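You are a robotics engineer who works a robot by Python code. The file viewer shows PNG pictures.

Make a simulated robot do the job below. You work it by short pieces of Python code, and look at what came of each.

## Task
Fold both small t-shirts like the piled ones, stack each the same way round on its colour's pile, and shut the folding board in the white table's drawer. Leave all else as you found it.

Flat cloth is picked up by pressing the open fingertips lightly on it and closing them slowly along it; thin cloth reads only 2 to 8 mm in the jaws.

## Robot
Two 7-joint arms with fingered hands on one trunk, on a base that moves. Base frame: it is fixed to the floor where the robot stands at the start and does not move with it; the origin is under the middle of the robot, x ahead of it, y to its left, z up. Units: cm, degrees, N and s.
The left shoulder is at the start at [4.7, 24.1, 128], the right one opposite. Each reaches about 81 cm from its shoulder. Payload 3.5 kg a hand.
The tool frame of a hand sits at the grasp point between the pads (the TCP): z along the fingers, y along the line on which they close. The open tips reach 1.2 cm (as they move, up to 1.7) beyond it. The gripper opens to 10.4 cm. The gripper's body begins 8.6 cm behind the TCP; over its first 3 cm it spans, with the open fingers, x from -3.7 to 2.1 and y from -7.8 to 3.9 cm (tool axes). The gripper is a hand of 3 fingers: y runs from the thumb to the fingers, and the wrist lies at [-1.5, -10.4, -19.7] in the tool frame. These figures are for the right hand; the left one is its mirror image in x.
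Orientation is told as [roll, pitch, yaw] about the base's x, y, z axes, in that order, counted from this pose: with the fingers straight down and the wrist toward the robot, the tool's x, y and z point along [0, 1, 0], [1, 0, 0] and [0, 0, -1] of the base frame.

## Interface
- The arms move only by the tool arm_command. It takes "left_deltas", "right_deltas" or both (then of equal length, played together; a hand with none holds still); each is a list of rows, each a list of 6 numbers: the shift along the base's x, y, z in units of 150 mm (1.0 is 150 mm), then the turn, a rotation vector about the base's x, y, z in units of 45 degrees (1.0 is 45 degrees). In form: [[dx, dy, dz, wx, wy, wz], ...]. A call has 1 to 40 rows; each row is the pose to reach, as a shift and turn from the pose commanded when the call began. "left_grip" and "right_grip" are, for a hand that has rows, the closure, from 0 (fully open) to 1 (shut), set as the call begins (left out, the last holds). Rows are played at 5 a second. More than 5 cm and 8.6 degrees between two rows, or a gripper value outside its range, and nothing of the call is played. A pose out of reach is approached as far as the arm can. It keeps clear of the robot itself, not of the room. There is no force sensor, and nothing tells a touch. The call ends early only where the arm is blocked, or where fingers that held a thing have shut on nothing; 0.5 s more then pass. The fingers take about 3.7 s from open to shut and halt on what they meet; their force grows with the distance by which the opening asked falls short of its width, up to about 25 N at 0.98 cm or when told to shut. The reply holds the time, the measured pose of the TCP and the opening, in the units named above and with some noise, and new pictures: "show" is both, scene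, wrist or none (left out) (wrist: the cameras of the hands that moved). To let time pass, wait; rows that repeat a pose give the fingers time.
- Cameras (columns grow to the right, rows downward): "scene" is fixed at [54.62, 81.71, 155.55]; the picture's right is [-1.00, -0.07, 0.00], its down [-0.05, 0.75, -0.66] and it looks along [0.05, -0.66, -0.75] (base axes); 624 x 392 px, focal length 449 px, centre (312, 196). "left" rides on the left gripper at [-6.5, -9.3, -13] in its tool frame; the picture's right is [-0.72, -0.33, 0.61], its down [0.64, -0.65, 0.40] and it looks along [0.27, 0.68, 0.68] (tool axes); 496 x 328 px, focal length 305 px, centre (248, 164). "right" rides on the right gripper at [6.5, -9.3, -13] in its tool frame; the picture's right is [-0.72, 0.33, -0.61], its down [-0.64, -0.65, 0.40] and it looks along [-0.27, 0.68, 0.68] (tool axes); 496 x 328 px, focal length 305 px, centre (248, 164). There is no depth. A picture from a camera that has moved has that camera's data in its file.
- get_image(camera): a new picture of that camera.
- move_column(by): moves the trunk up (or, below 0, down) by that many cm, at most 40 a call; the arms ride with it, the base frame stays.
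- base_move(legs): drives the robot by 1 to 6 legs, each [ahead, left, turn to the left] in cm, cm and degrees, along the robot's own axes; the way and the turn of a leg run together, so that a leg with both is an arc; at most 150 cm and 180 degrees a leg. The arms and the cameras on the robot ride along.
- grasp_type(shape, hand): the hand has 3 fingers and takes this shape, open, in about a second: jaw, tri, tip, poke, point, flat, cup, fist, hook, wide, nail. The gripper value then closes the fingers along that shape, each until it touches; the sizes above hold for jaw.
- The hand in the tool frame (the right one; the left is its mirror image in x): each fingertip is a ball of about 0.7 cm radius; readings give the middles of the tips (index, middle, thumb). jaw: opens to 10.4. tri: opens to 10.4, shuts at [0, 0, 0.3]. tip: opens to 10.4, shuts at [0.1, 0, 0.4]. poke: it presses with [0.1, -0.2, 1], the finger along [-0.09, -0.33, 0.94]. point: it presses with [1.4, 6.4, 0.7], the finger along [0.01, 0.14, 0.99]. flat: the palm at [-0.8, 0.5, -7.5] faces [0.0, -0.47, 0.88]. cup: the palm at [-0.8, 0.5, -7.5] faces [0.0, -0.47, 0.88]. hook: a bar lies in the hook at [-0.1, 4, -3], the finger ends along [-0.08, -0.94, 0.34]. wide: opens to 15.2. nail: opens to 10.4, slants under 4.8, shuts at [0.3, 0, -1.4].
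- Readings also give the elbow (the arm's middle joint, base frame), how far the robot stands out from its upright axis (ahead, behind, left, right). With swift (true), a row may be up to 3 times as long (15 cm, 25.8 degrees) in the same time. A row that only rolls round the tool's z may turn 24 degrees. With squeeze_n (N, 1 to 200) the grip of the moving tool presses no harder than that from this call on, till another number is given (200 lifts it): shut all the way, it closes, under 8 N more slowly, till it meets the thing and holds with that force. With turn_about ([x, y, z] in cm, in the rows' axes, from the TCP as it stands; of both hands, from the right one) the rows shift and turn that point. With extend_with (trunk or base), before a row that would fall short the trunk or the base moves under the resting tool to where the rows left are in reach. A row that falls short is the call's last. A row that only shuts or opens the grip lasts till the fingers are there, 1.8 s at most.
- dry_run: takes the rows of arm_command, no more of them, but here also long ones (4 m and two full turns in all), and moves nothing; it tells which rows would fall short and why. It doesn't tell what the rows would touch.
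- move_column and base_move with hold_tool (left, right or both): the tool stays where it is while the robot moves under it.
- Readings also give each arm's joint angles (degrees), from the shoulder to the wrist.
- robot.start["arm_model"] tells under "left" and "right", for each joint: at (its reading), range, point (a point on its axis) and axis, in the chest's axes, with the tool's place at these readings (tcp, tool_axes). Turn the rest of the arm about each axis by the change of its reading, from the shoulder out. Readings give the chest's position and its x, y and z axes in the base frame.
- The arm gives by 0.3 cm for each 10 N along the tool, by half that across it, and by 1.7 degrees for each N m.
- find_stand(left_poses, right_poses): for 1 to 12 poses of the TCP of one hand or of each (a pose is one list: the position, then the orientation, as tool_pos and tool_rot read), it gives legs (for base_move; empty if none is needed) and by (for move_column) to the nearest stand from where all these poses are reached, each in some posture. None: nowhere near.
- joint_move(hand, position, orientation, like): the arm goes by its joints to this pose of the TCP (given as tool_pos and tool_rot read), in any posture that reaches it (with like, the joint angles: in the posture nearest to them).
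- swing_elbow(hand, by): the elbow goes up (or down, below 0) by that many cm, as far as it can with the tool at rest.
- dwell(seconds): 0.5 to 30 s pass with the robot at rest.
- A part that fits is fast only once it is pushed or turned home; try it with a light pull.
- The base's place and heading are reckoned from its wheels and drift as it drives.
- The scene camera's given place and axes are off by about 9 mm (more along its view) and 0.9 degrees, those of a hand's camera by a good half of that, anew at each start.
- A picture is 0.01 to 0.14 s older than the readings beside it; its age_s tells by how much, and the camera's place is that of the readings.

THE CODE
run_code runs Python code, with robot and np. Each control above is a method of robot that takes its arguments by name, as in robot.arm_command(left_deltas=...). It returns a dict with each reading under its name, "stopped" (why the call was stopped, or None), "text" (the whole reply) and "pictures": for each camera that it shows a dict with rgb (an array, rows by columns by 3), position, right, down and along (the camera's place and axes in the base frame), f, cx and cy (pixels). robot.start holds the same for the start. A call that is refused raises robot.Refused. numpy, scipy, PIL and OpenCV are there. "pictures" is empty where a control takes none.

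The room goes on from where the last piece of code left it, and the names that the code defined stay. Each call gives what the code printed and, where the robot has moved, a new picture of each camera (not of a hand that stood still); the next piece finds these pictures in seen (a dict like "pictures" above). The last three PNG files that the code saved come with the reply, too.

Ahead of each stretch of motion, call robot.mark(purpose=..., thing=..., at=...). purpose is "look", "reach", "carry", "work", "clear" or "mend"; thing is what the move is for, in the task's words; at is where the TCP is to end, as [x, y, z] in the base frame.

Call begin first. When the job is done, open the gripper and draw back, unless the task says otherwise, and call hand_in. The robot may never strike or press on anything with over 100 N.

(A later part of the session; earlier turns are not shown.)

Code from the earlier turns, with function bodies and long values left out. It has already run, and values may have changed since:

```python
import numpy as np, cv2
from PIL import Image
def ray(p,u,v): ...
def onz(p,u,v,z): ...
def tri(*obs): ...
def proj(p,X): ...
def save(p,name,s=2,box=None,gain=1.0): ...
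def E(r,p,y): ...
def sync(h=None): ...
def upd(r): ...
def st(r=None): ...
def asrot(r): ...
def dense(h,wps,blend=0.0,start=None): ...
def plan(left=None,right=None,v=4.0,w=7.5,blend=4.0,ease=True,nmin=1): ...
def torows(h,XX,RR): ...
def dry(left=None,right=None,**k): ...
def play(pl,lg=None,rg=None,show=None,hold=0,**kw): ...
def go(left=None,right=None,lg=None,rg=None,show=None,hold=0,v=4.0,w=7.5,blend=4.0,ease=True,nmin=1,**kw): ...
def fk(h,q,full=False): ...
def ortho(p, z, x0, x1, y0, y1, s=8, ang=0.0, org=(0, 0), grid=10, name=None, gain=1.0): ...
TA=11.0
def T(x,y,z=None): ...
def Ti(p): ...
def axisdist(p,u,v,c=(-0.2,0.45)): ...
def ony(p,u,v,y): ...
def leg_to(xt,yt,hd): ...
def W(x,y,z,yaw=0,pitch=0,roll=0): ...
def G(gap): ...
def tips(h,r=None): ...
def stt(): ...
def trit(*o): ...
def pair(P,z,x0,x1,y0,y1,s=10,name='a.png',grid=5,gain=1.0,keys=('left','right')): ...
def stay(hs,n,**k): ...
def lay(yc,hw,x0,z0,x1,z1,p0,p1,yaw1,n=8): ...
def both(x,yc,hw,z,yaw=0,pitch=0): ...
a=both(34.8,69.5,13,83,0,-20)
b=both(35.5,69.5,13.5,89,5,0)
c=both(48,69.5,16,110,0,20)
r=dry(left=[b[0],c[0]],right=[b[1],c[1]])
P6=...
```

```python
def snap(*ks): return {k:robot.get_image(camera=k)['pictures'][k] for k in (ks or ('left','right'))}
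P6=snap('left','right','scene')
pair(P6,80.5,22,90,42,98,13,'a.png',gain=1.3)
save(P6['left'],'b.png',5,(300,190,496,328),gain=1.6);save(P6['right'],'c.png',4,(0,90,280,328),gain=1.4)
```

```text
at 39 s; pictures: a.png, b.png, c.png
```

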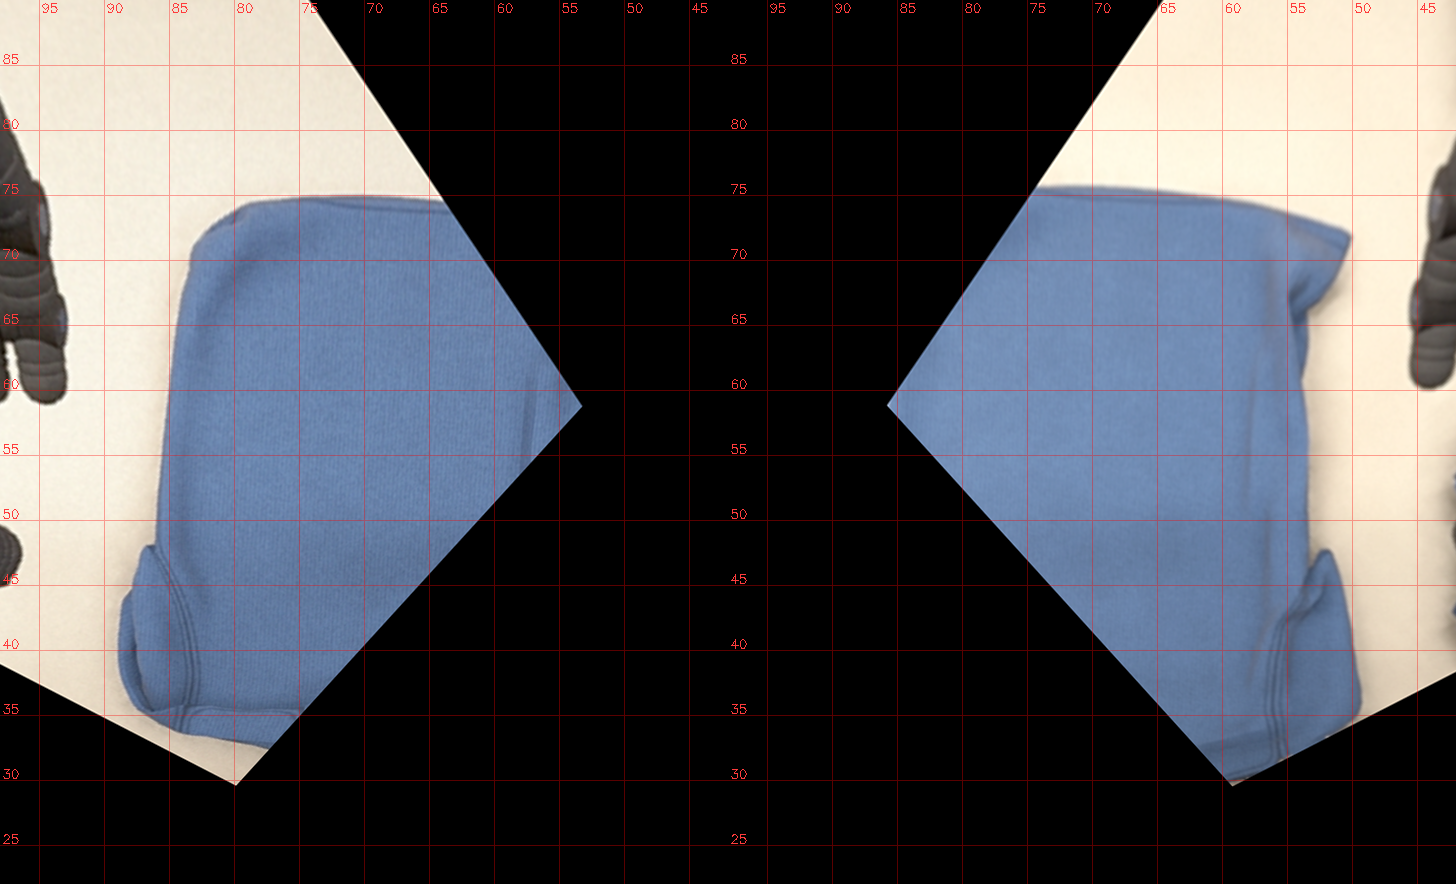

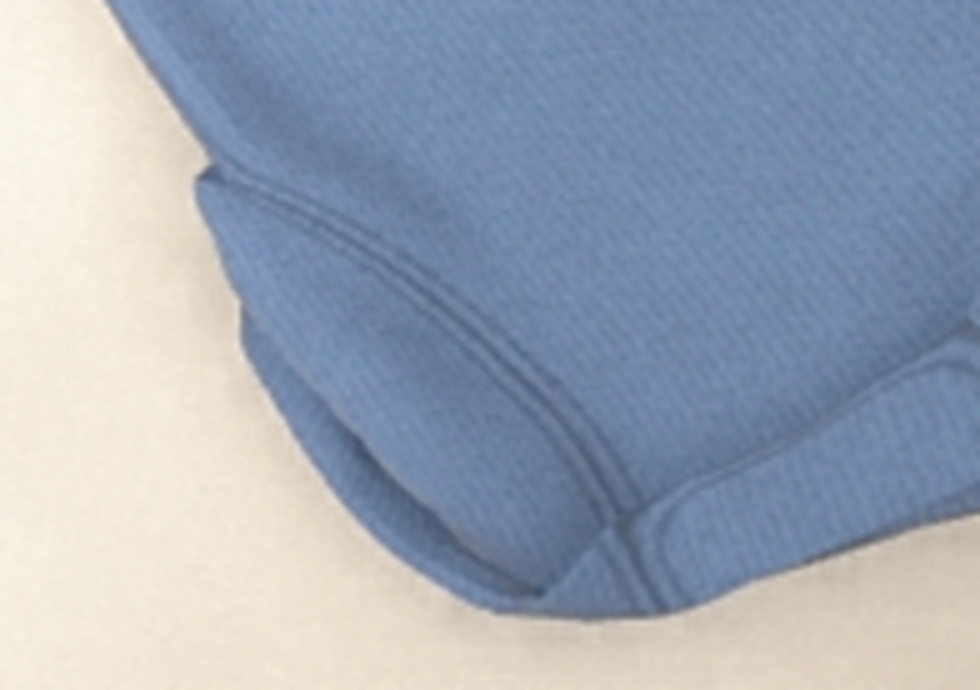

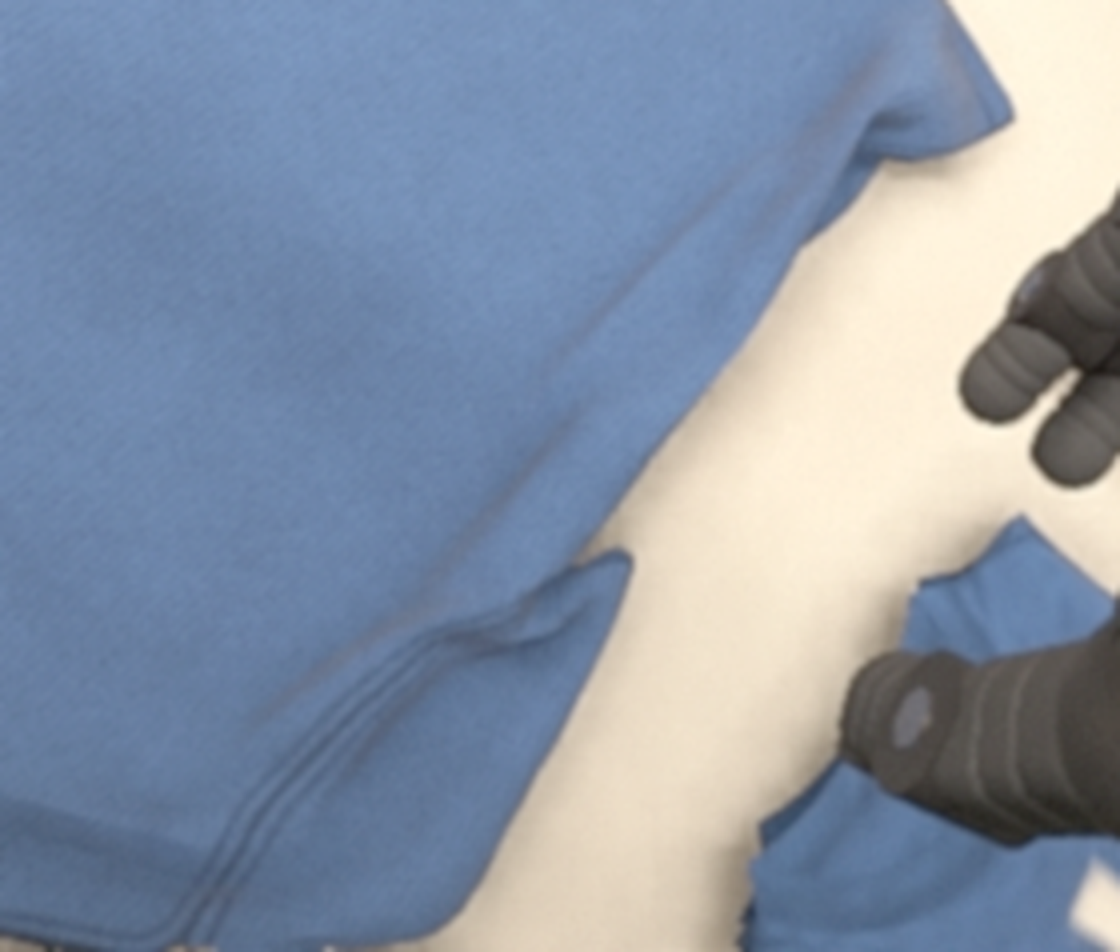

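```python
robot.mark(purpose='reach',thing='blue t-shirt',at=list(T(71,54,90)))
r=upd(robot.base_move(legs=[[0,0,-20]]));sync();stt()
Lw=[W(68,57,105,-58,0)];Rw=[W(40,50,105,85,0)]
r=dry(left=Lw,right=Rw)
if 'short' not in r['text']:
    go(left=Lw,right=Rw,v=4.6,w=8.3)
    r=upd(robot.move_column(by=-15));sync();stt()
    P7=snap('left','right','scene');pair(P7,80.5,22,90,42,98,13,'a.png',gain=1.3)
```

```text
t 41.0 stopped: None base [ 6.1 68.6] -19.7 chest [  8.6  67.6 128.1]
  left [ 51.19  70.49 110.16] [-0.3, 19.9, -19.9] gap 4.08 q [67.8, 37.2, -48.6, 118.3, 63.8, -113.8, 62.9] el [ 46.  97. 118.] 
     tips [[53.2, 69.08, 108.87], [53.78, 70.71, 108.87], [48.67, 71.41, 110.79]]
  right [ 40.41  40.32 110.16] [0.3, 20.1, -19.5] gap 4.12 q [69.8, 34.3, -51.4, 117.2, 63.8, -113.7, 65.6] el [ 20.  22. 119.] 
     tips [[42.84, 40.07, 108.8], [42.3, 38.5, 108.8], [37.79, 41.25, 110.83]]
every row is in reach
left fingertips at the last pose, as now bent (base frame): [[57.3, 66.5, 104.6], [58.5, 67.7, 104.6], [54.0, 70.9, 104.7]]
right fingertips at the last pose, as now bent (base frame): [[28.8, 59.3, 104.6], [30.5, 59.5, 104.6], [30.0, 53.9, 104.7]]
t 46.7 stopped: None base [ 6.1 68.6] -19.7 chest [ 12.6  66.2 113.1]
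  left [68.   56.96 90.16] [0.2, -0.1, -57.9] gap 4.08 q [68.1, 20.8, -41.7, 85.6, 49.8, -80.1, 3.1] el [49. 88. 99.] 
     tips [[68.88, 54.36, 89.75], [70.34, 55.29, 89.77], [66.55, 59.29, 89.84]]
  right [39.92 49.92 90.09] [0.1, 0.0, 84.9] gap 4.12 q [62.6, 32.1, -49.7, 118.8, 87.7, -87.1, -30.6] el [22. 22. 98.] 
     tips [[39.59, 52.66, 89.63], [41.25, 52.53, 89.64], [39.67, 47.09, 89.76]]
at 47 s; pictures: scene, right, left, a.png
```

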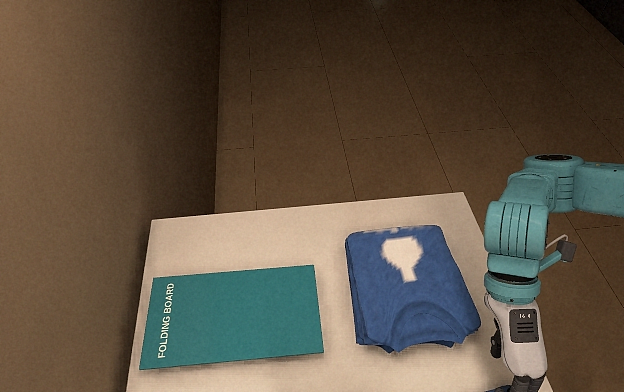

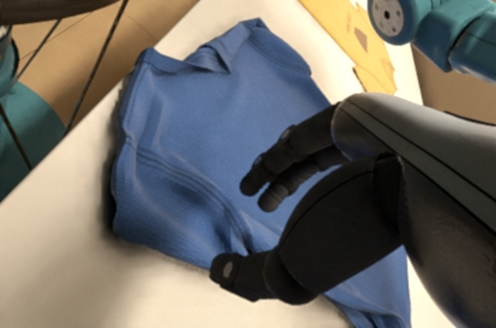

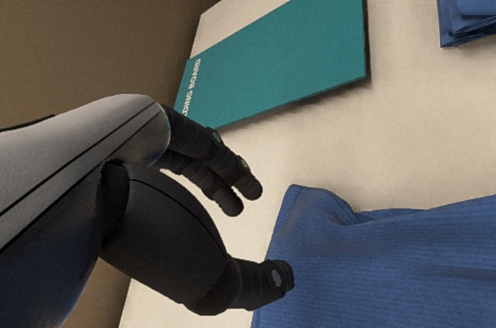

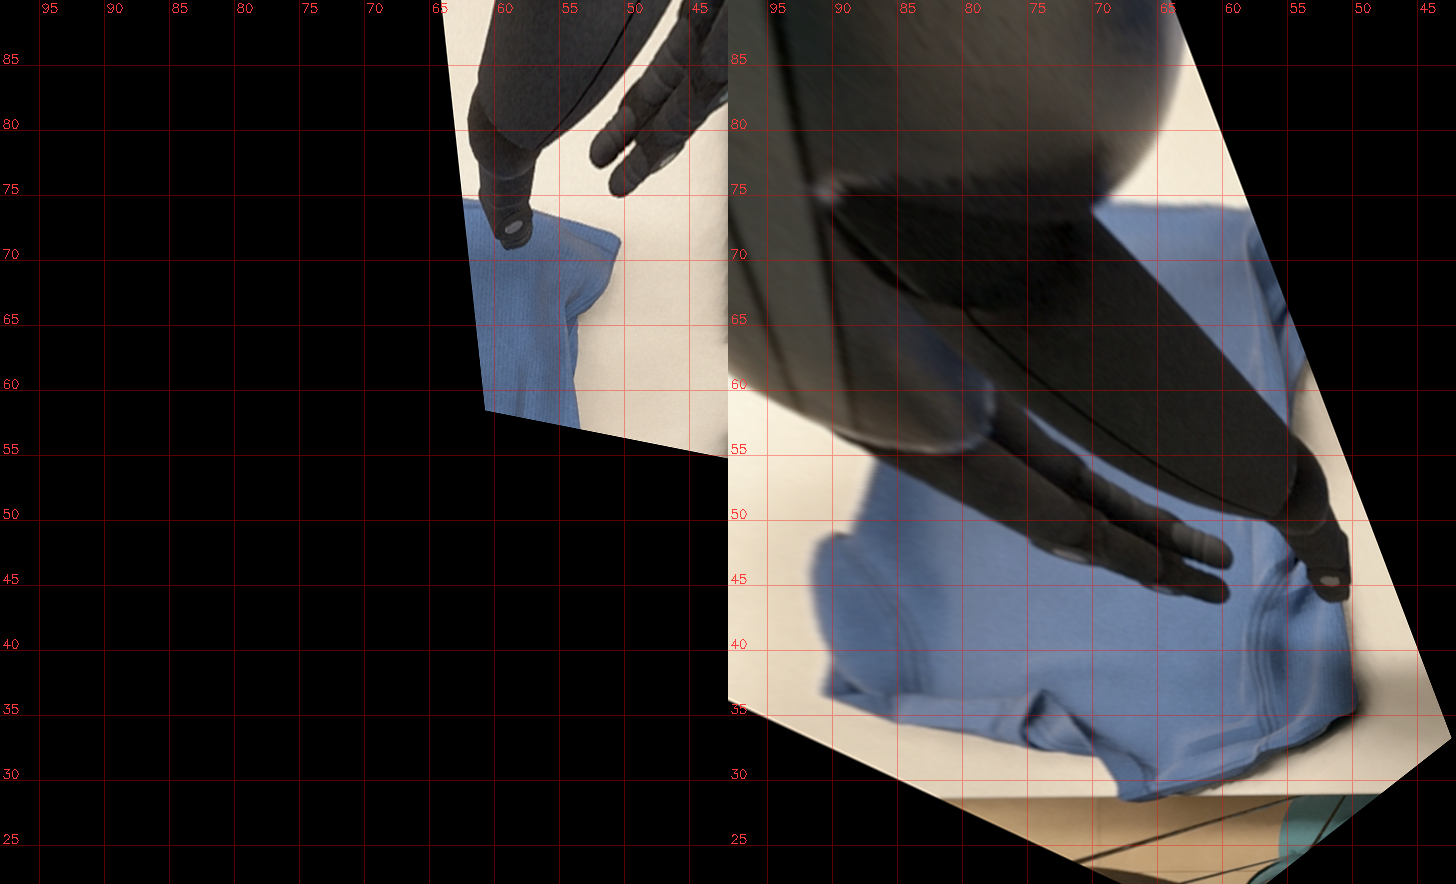

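```python
save(P7['right'],'a.png',5,(90,0,340,270),gain=1.4);save(P7['left'],'b.png',5,(240,150,496,328),gain=1.6);save(P7['left'],'c.png',3,(160,0,496,150),gain=1.4)
```

```text
at 47 s; pictures: a.png, b.png, c.png
```

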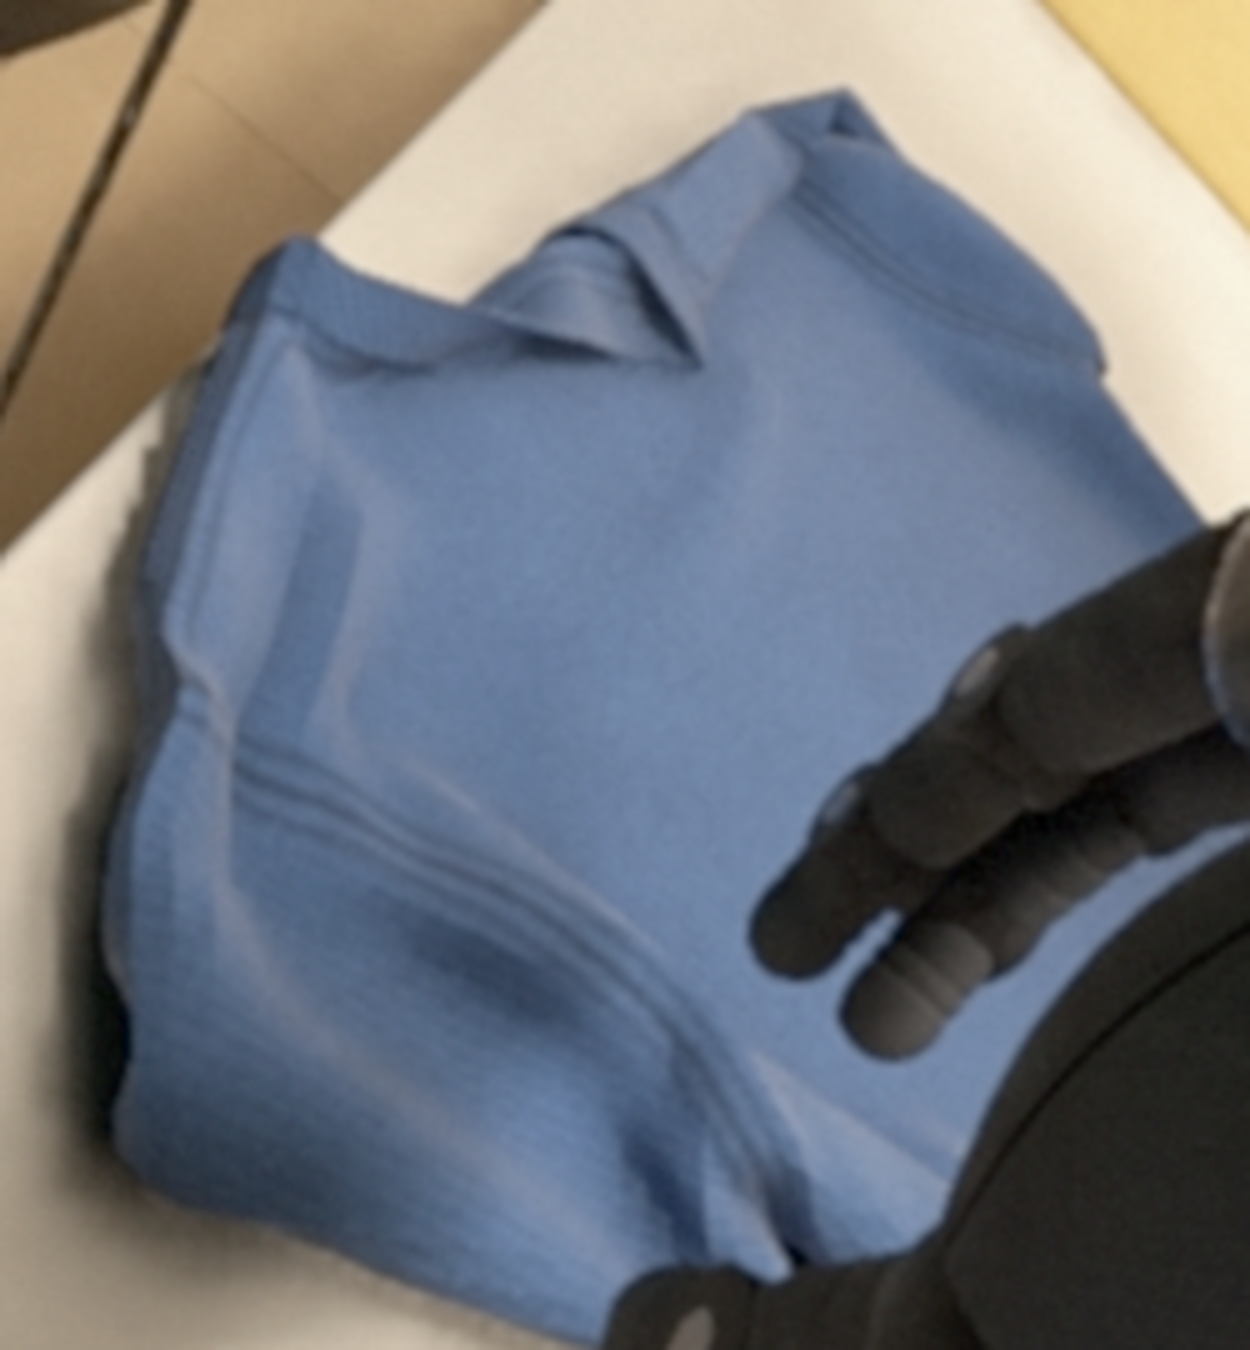

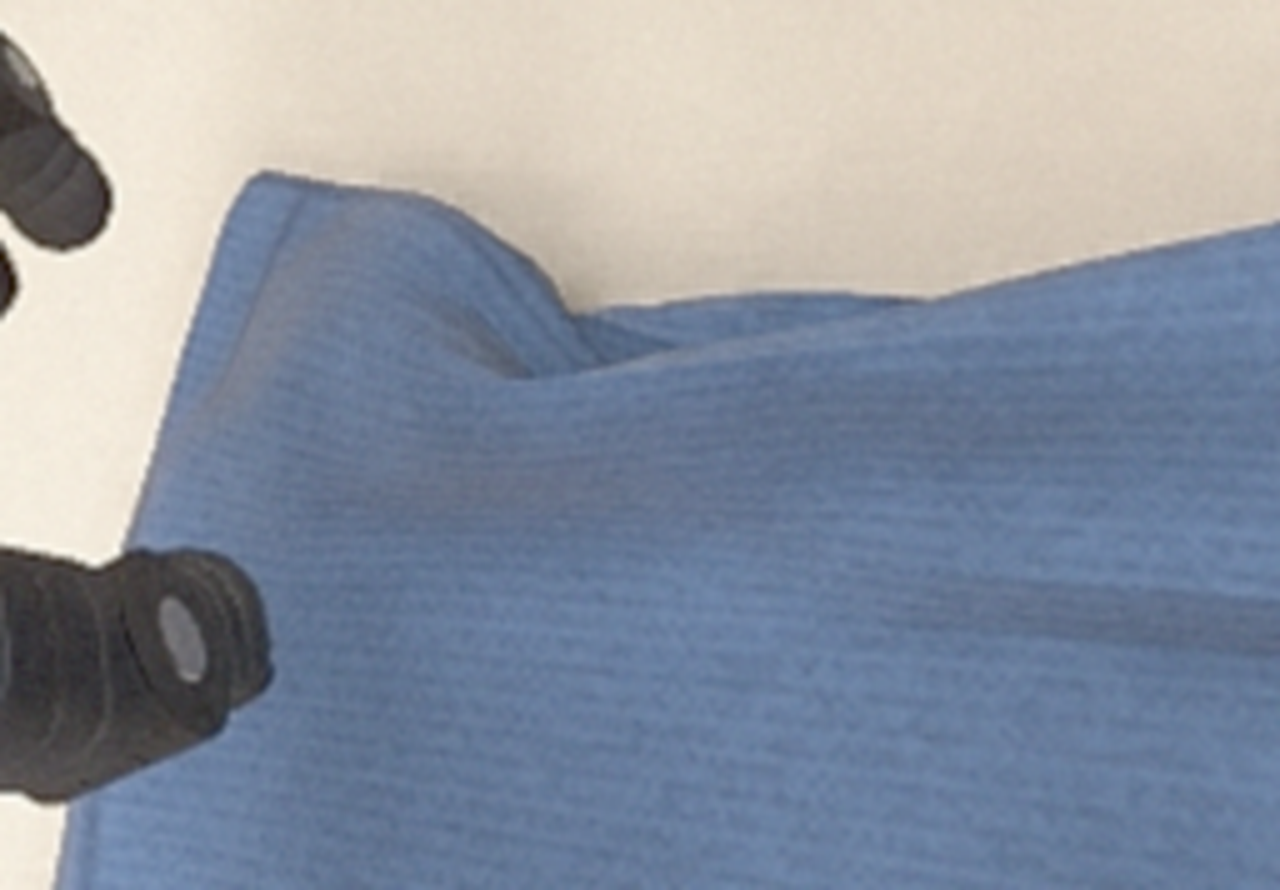

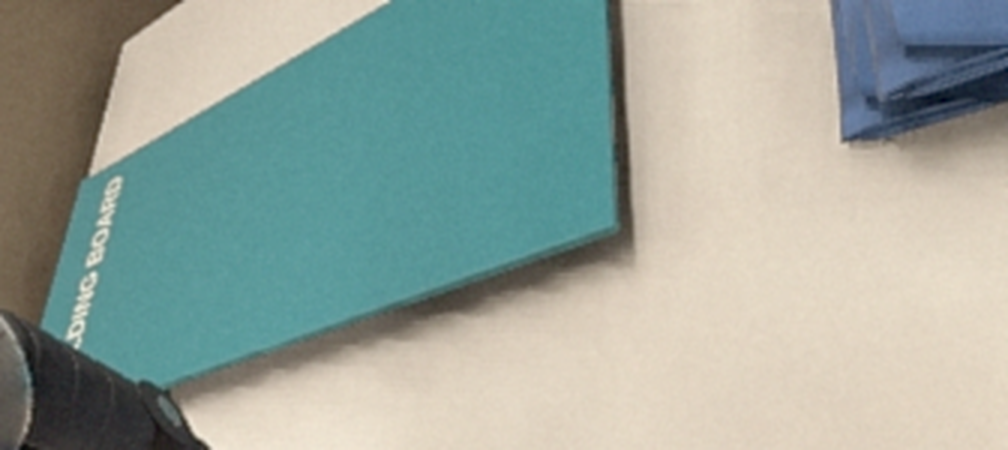

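```python
Lw=[W(70.3,52.2,85,-72,0),W(70.3,52.0,81.0,-72,0)];Rw=[W(40,51.3,85.5,88,-2),W(40,51.5,81.05,88,-2)]
r=dry(left=Lw,right=Rw)
if 'short' not in r['text']:
    robot.mark(purpose='reach',thing='blue t-shirt',at=list(Lw[-1][0]))
    go(left=Lw,right=Rw,v=[3,3,1.3],blend=3);stt()
    Pa=snap()
    stay(['left','right'],1,lg=1,rg=1);stay(['left','right'],1);stt()
    Image.fromarray(np.hstack([Pa['left']['rgb'],Pa['right']['rgb']])).save('a.png')
```

```text
every row is in reach
left fingertips at the last pose, as now bent (base frame): [[59.9, 61.8, 80.5], [61.3, 62.6, 80.4], [57.7, 66.9, 80.6]]
right fingertips at the last pose, as now bent (base frame): [[28.5, 60.8, 80.7], [30.1, 61.1, 80.7], [29.9, 55.5, 80.6]]
t 48.5 stopped: None base [ 6.1 68.6] -19.7 chest [ 12.5  66.2 113.2]
  left [70.27 51.94 81.25] [-0.1, 0.1, -71.9] gap 4.12 q [69.5, 9.3, -44.2, 55.3, 56.9, -65.3, -25.7] el [49. 82. 99.] 
     tips [[70.49, 49.2, 80.84], [72.13, 49.75, 80.84], [69.37, 54.76, 81.0]]
  right [40.04 51.57 81.3 ] [-0.2, -2.4, 88.1] gap 4.16 q [52.8, 31.2, -54.9, 112.6, 80.8, -79.0, -43.6] el [20. 24. 94.] 
     tips [[39.56, 54.3, 80.95], [41.21, 54.3, 81.09], [39.99, 48.72, 80.9]]
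t 51.8 stopped: None base [ 6.1 68.6] -19.7 chest [ 12.5  66.2 113.1]
  left [70.29 51.95 81.31] [0.0, 0.0, -71.9] gap 0.0 q [69.5, 9.3, -44.2, 55.4, 56.8, -65.4, -25.6] el [49. 82. 99.] 
     tips [[69.78, 51.54, 80.84], [71.12, 51.87, 80.9], [69.85, 53.21, 80.91]]
  right [40.14 51.7  81.37] [-0.5, -2.3, 88.1] gap 0.04 q [52.9, 31.1, -55.0, 112.8, 80.5, -78.9, -43.4] el [20. 24. 94.] 
     tips [[39.35, 52.77, 81.11], [41.2, 52.36, 80.99], [39.86, 51.24, 81.0]]
at 52 s; pictures: scene, right, left, a.png
```

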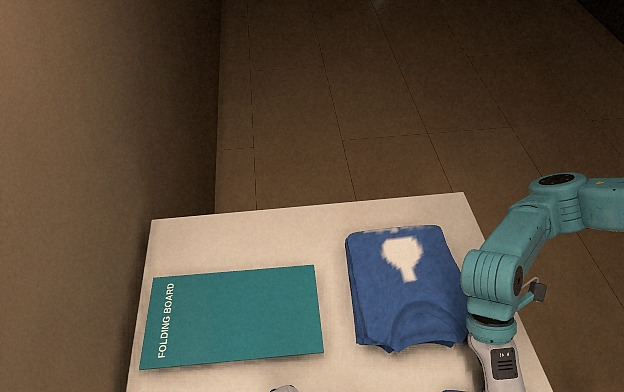

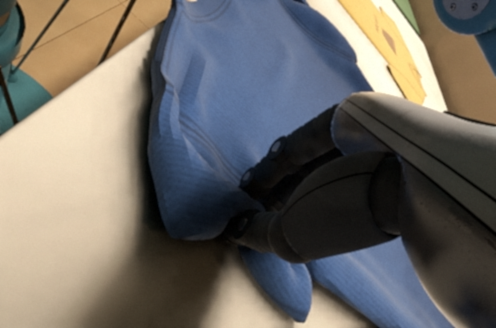

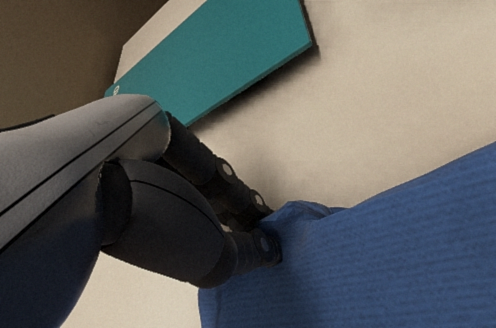

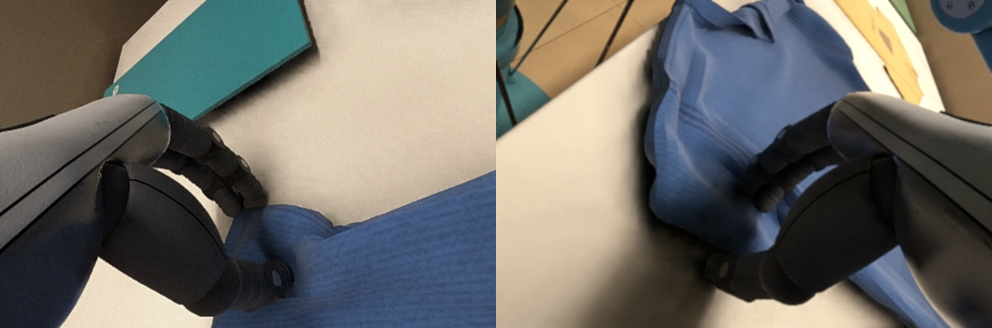

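```python
P8=snap()
im=np.hstack([ortho(p,81,22,60,42,98,13,ang=TA,grid=5,gain=1.3) for p in (Pa['right'],P8['right'])]);Image.fromarray(im).save('a.png')
save(P8['left'],'b.png',5,(170,160,400,328),gain=1.7)
save(P8['right'],'c.png',4,(130,0,370,328),gain=1.7)
```

```text
at 52 s; pictures: a.png, b.png, c.png
```

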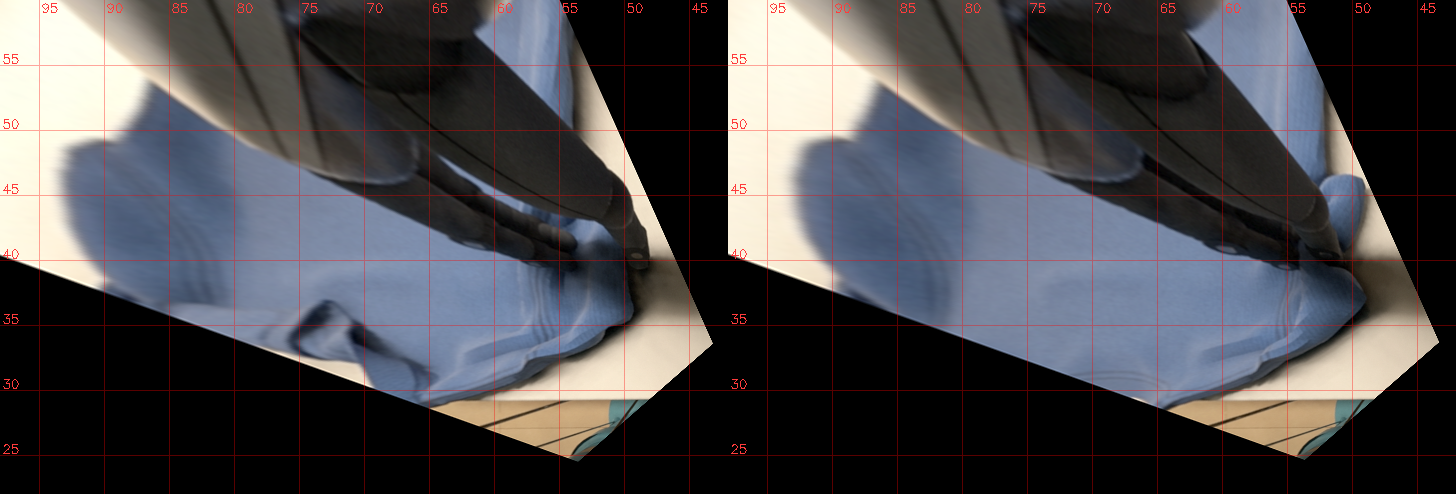

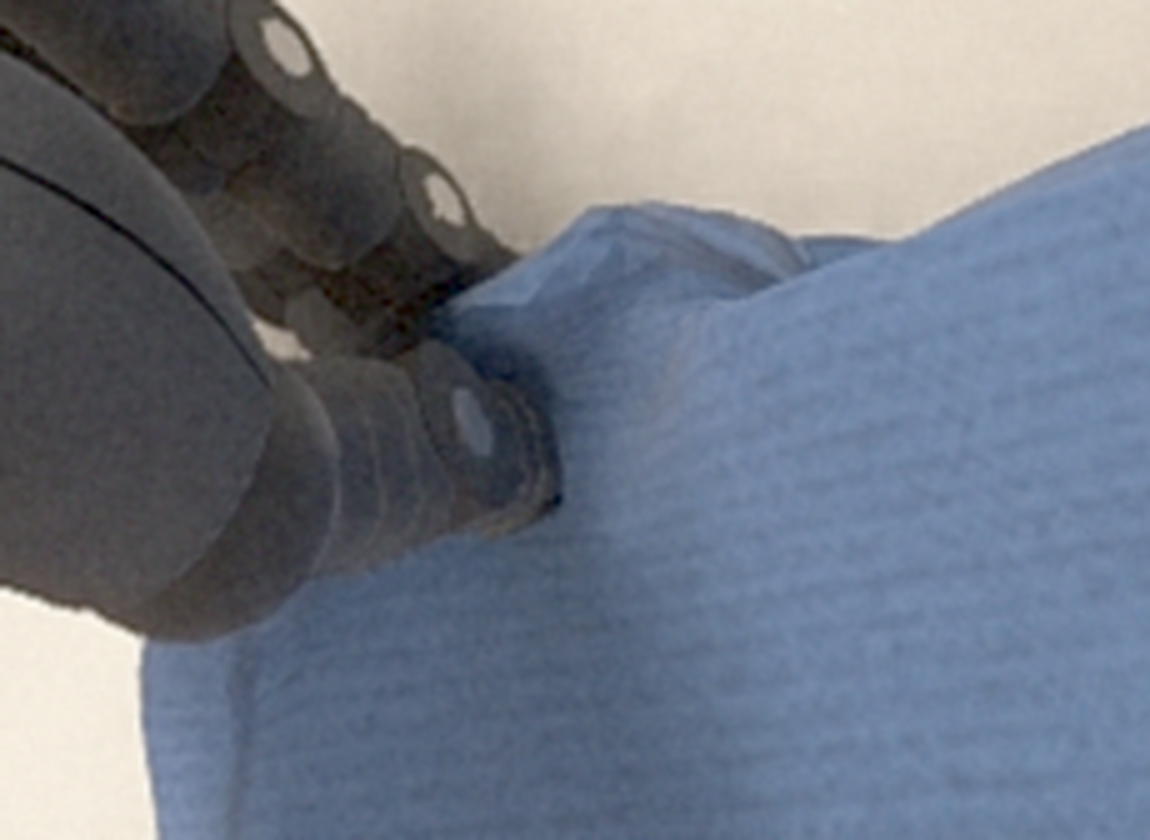

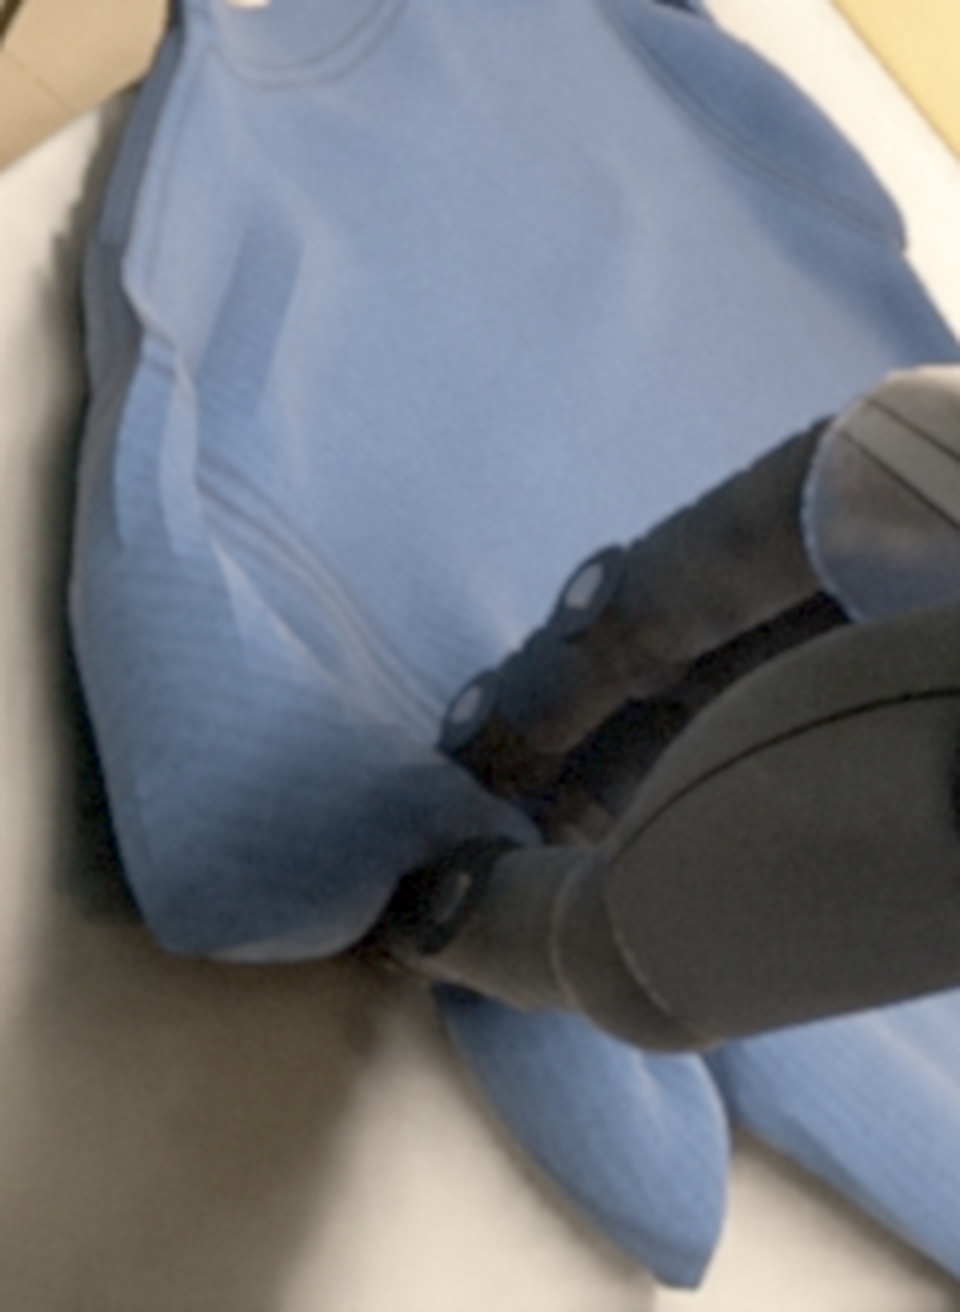

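```python
def arc(p0,p1,h,yaw0,yaw1,pit0,pit1,n=8):
    p0=np.array(p0,float);p1=np.array(p1,float);out=[]
    for i in range(1,n+1):
        a=np.pi*i/n;u=(1-np.cos(a))/2*0.75+0.25*i/n
        p=p0+(p1-p0)*u;p[2]+=h*np.sin(a)
        out.append(W(*p,yaw0+(yaw1-yaw0)*u,pit0+(pit1-pit0)*u))
    return out
Lw=arc((70.3,52,81.2),(72.4,63.9,83.0),4.8,-72,-85,0,-25);Rw=arc((40,51.6,81.2),(40,65.7,83.2),5.6,88,88,-2,25)
r=dry(left=Lw,right=Rw)
if 'short' not in r['text']:
    robot.mark(purpose='work',thing='blue t-shirt',at=list(Rw[-1][0]))
    go(left=Lw,right=Rw,v=1.8,blend=1);stt()
```

```text
every row is in reach
left fingertips at the last pose, as now bent (base frame): [[58.4, 76.0, 82.6], [59.8, 76.3, 82.6], [58.6, 77.5, 81.9]]
right fingertips at the last pose, as now bent (base frame): [[25.9, 72.8, 82.4], [27.7, 72.8, 82.4], [26.7, 71.6, 83.0]]
t 54.8 stopped: None base [ 6.1 68.6] -19.7 chest [ 12.6  66.1 113.2]
  left [72.31 63.86 82.89] [-0.5, -24.8, -84.9] gap 0.0 q [55.3, 25.6, -23.0, 61.3, 89.4, -68.1, -66.5] el [47. 92. 95.] 
     tips [[71.74, 63.32, 82.58], [73.11, 63.45, 82.65], [72.24, 64.77, 82.05]]
  right [40.07 65.74 83.11] [0.0, 24.7, 87.9] gap 0.0 q [77.7, -3.3, -83.4, 99.4, 69.5, -88.8, -8.4] el [ 34.  38. 101.] 
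     tips [[39.27, 66.59, 82.42], [41.02, 66.12, 82.59], [39.78, 65.17, 82.99]]
at 55 s; pictures: scene, right, left
```

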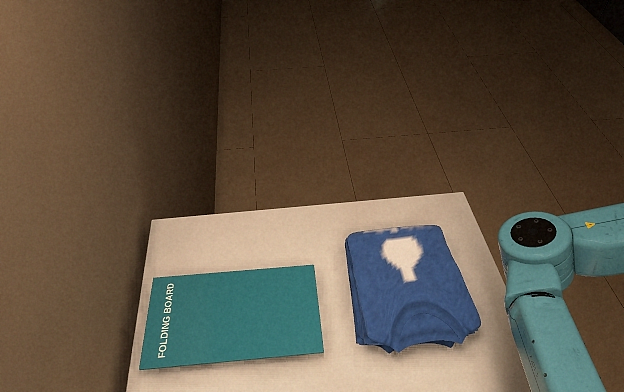

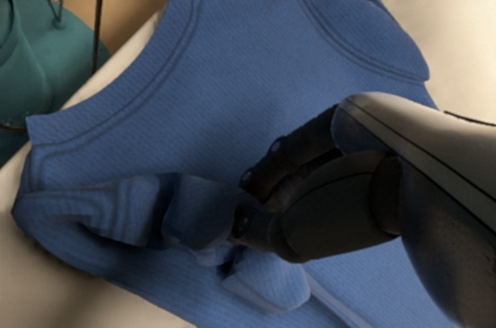

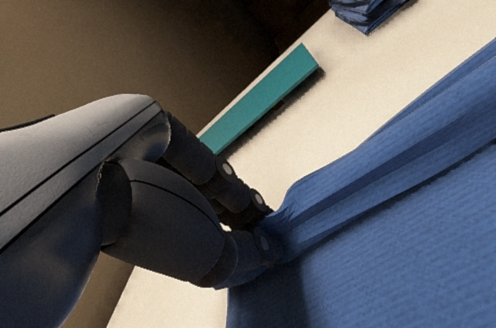

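```python
P9=snap()
im=np.hstack([ortho(P9['right'],80.8,22,80,45,95,13,ang=TA,grid=5,gain=1.5),ortho(P9['left'],81.5,22,80,45,95,13,ang=TA,grid=5,gain=1.5)]);Image.fromarray(im).save('a.png')
save(P9['right'],'b.png',3,(0,60,400,328),gain=1.8)
save(P9['left'],'c.png',4,(180,0,496,328),gain=1.5)
```

```text
at 55 s; pictures: a.png, b.png, c.png
```

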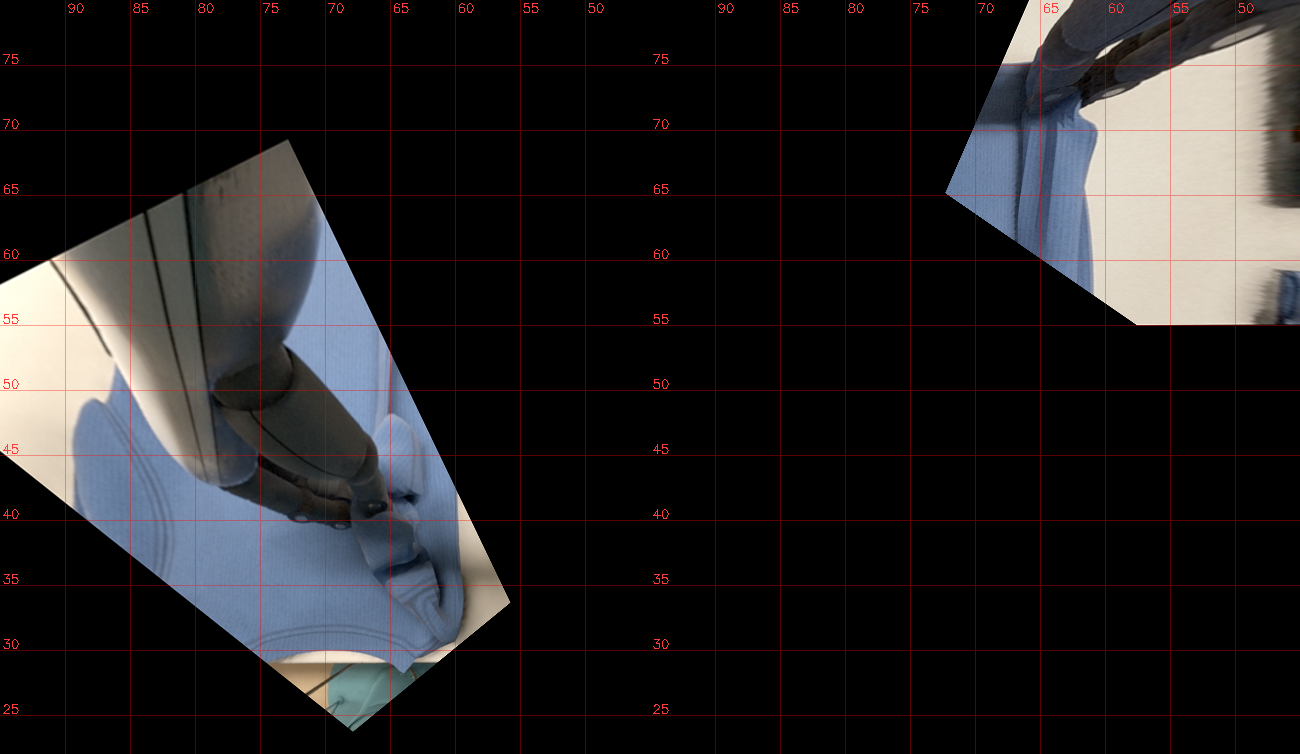

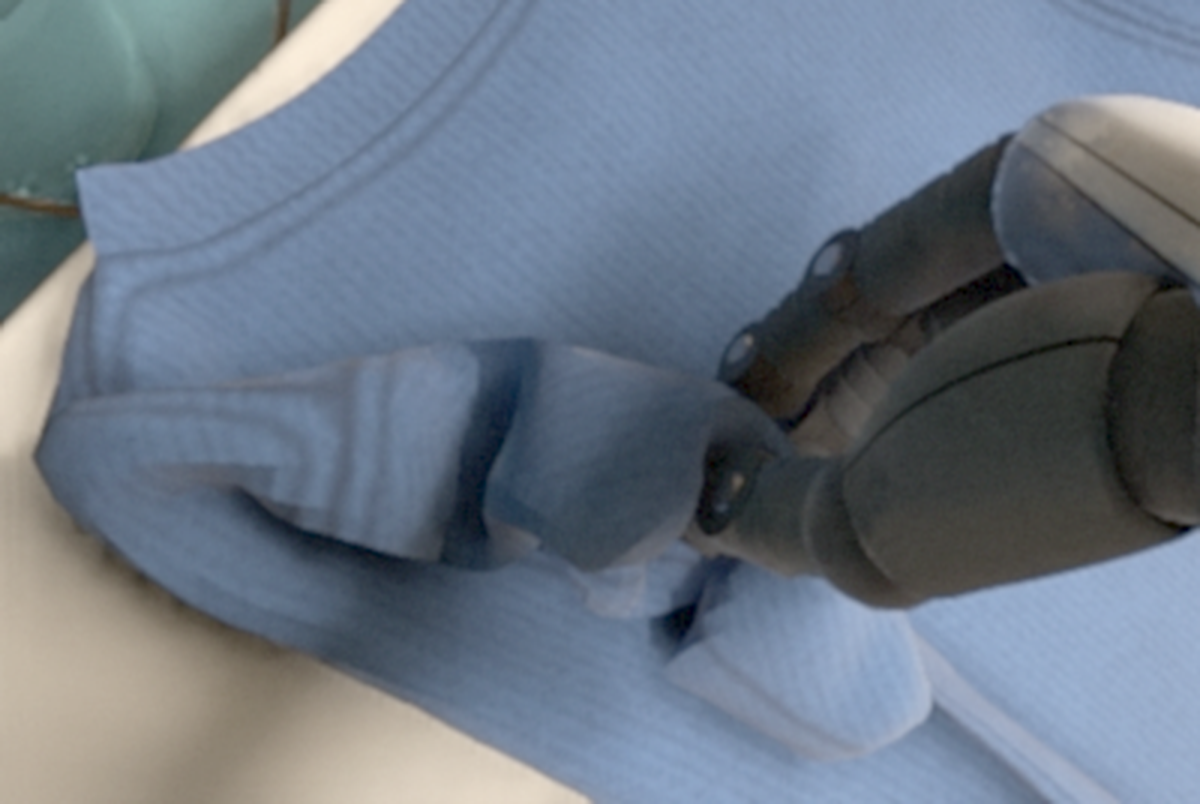

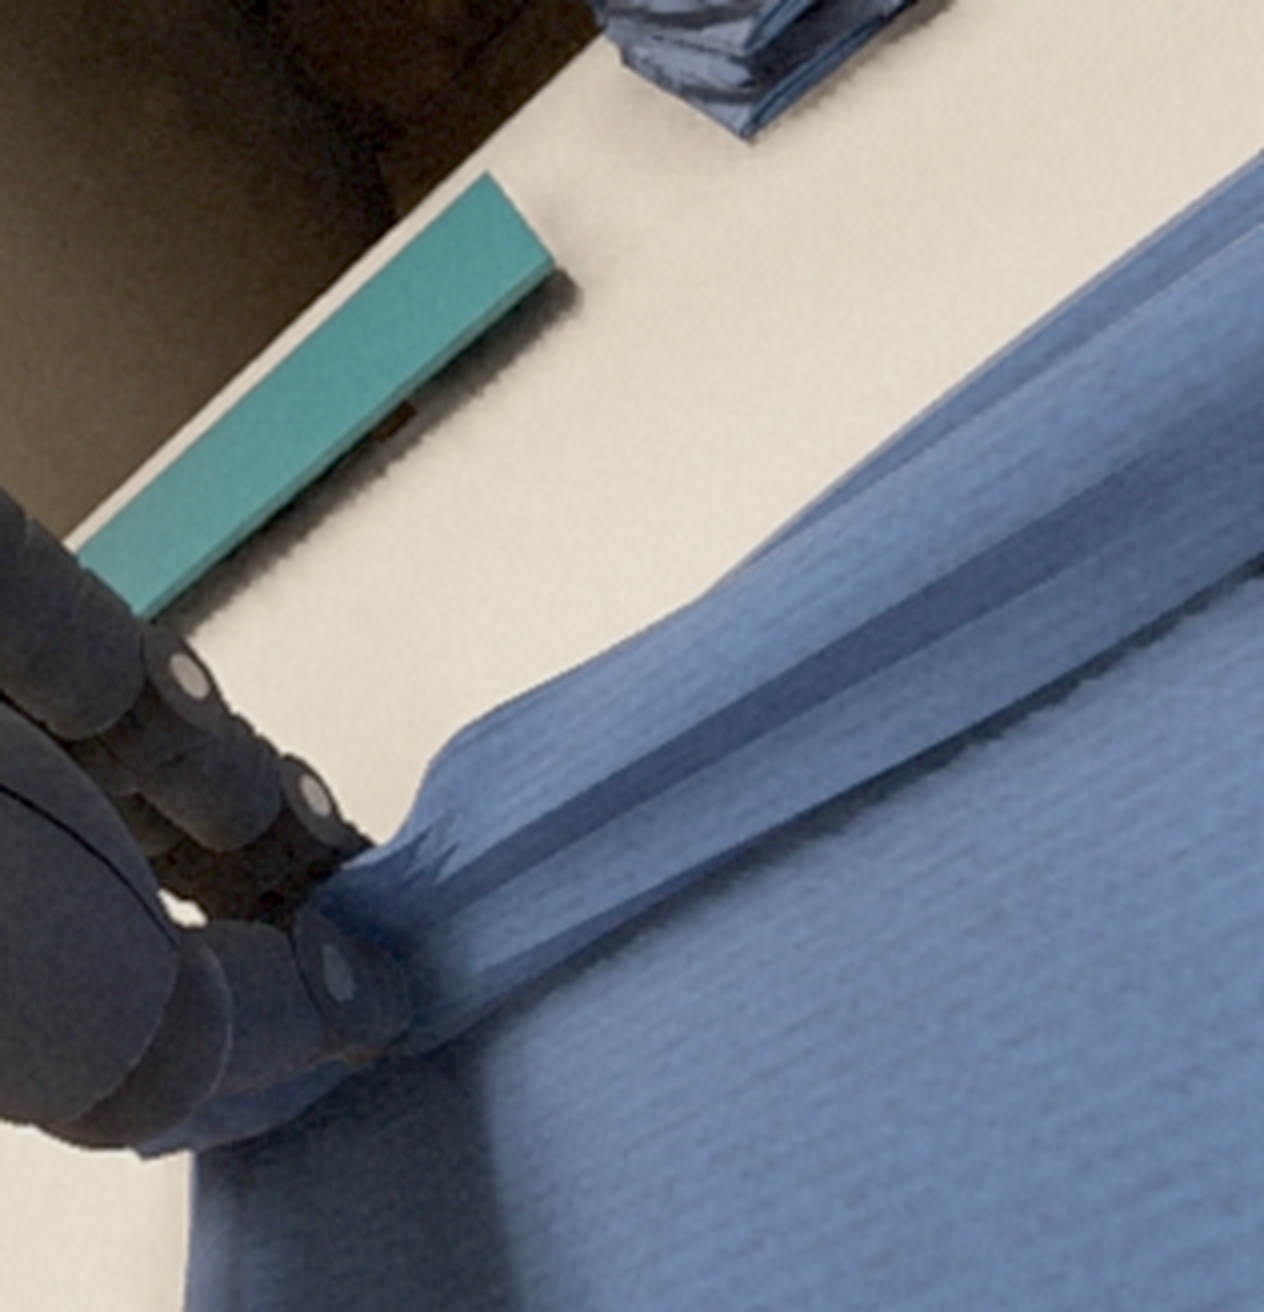

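```python
Lw=[W(72.4,68,83.7,-85,-22),W(70,71,90,-80,-10),W(64,72,99,-65,5)];Rw=[W(40,69.5,83.9,88,22),W(40.5,69,90,85,15),W(43,58,99,70,10)]
r=dry(left=Lw,right=Rw)
if 'short' not in r['text']:
    robot.mark(purpose='clear',thing='blue t-shirt',at=list(Rw[-1][0]))
    stay(['left','right'],1,lg=G(3.5),rg=G(3.5))
    go(left=Lw,right=Rw,v=[1.5,3,4,4],blend=2);stt()
    P10=snap();pair(P10,81,22,85,45,95,13,'a.png',gain=1.4)
```

```text
every row is in reach
left fingertips at the last pose, as now bent (base frame): [[48.7, 82.3, 98.4], [49.9, 83.2, 98.4], [48.4, 83.9, 98.6]]
right fingertips at the last pose, as now bent (base frame): [[30.5, 66.2, 98.4], [32.3, 65.6, 98.5], [30.9, 64.7, 98.7]]
t 58.4 stopped: None base [ 6.1 68.6] -19.7 chest [ 12.7  66.1 113. ]
  left [63.97 72.05 98.83] [0.0, 5.0, -64.9] gap 3.4 q [70.1, 42.5, -31.3, 103.8, 73.3, -96.6, -1.6] el [ 49.  99. 103.] 
     tips [[64.35, 69.66, 98.23], [66.03, 70.25, 98.25], [62.82, 74.36, 98.75]]
  right [43.01 58.06 98.97] [0.0, 10.0, 70.1] gap 3.64 q [99.8, 18.8, -73.8, 111.5, 93.1, -78.2, 3.3] el [ 32.  26. 113.] 
     tips [[43.3, 60.54, 98.19], [44.84, 59.84, 98.11], [42.09, 55.58, 99.14]]
at 58 s; pictures: scene, right, left, a.png
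```

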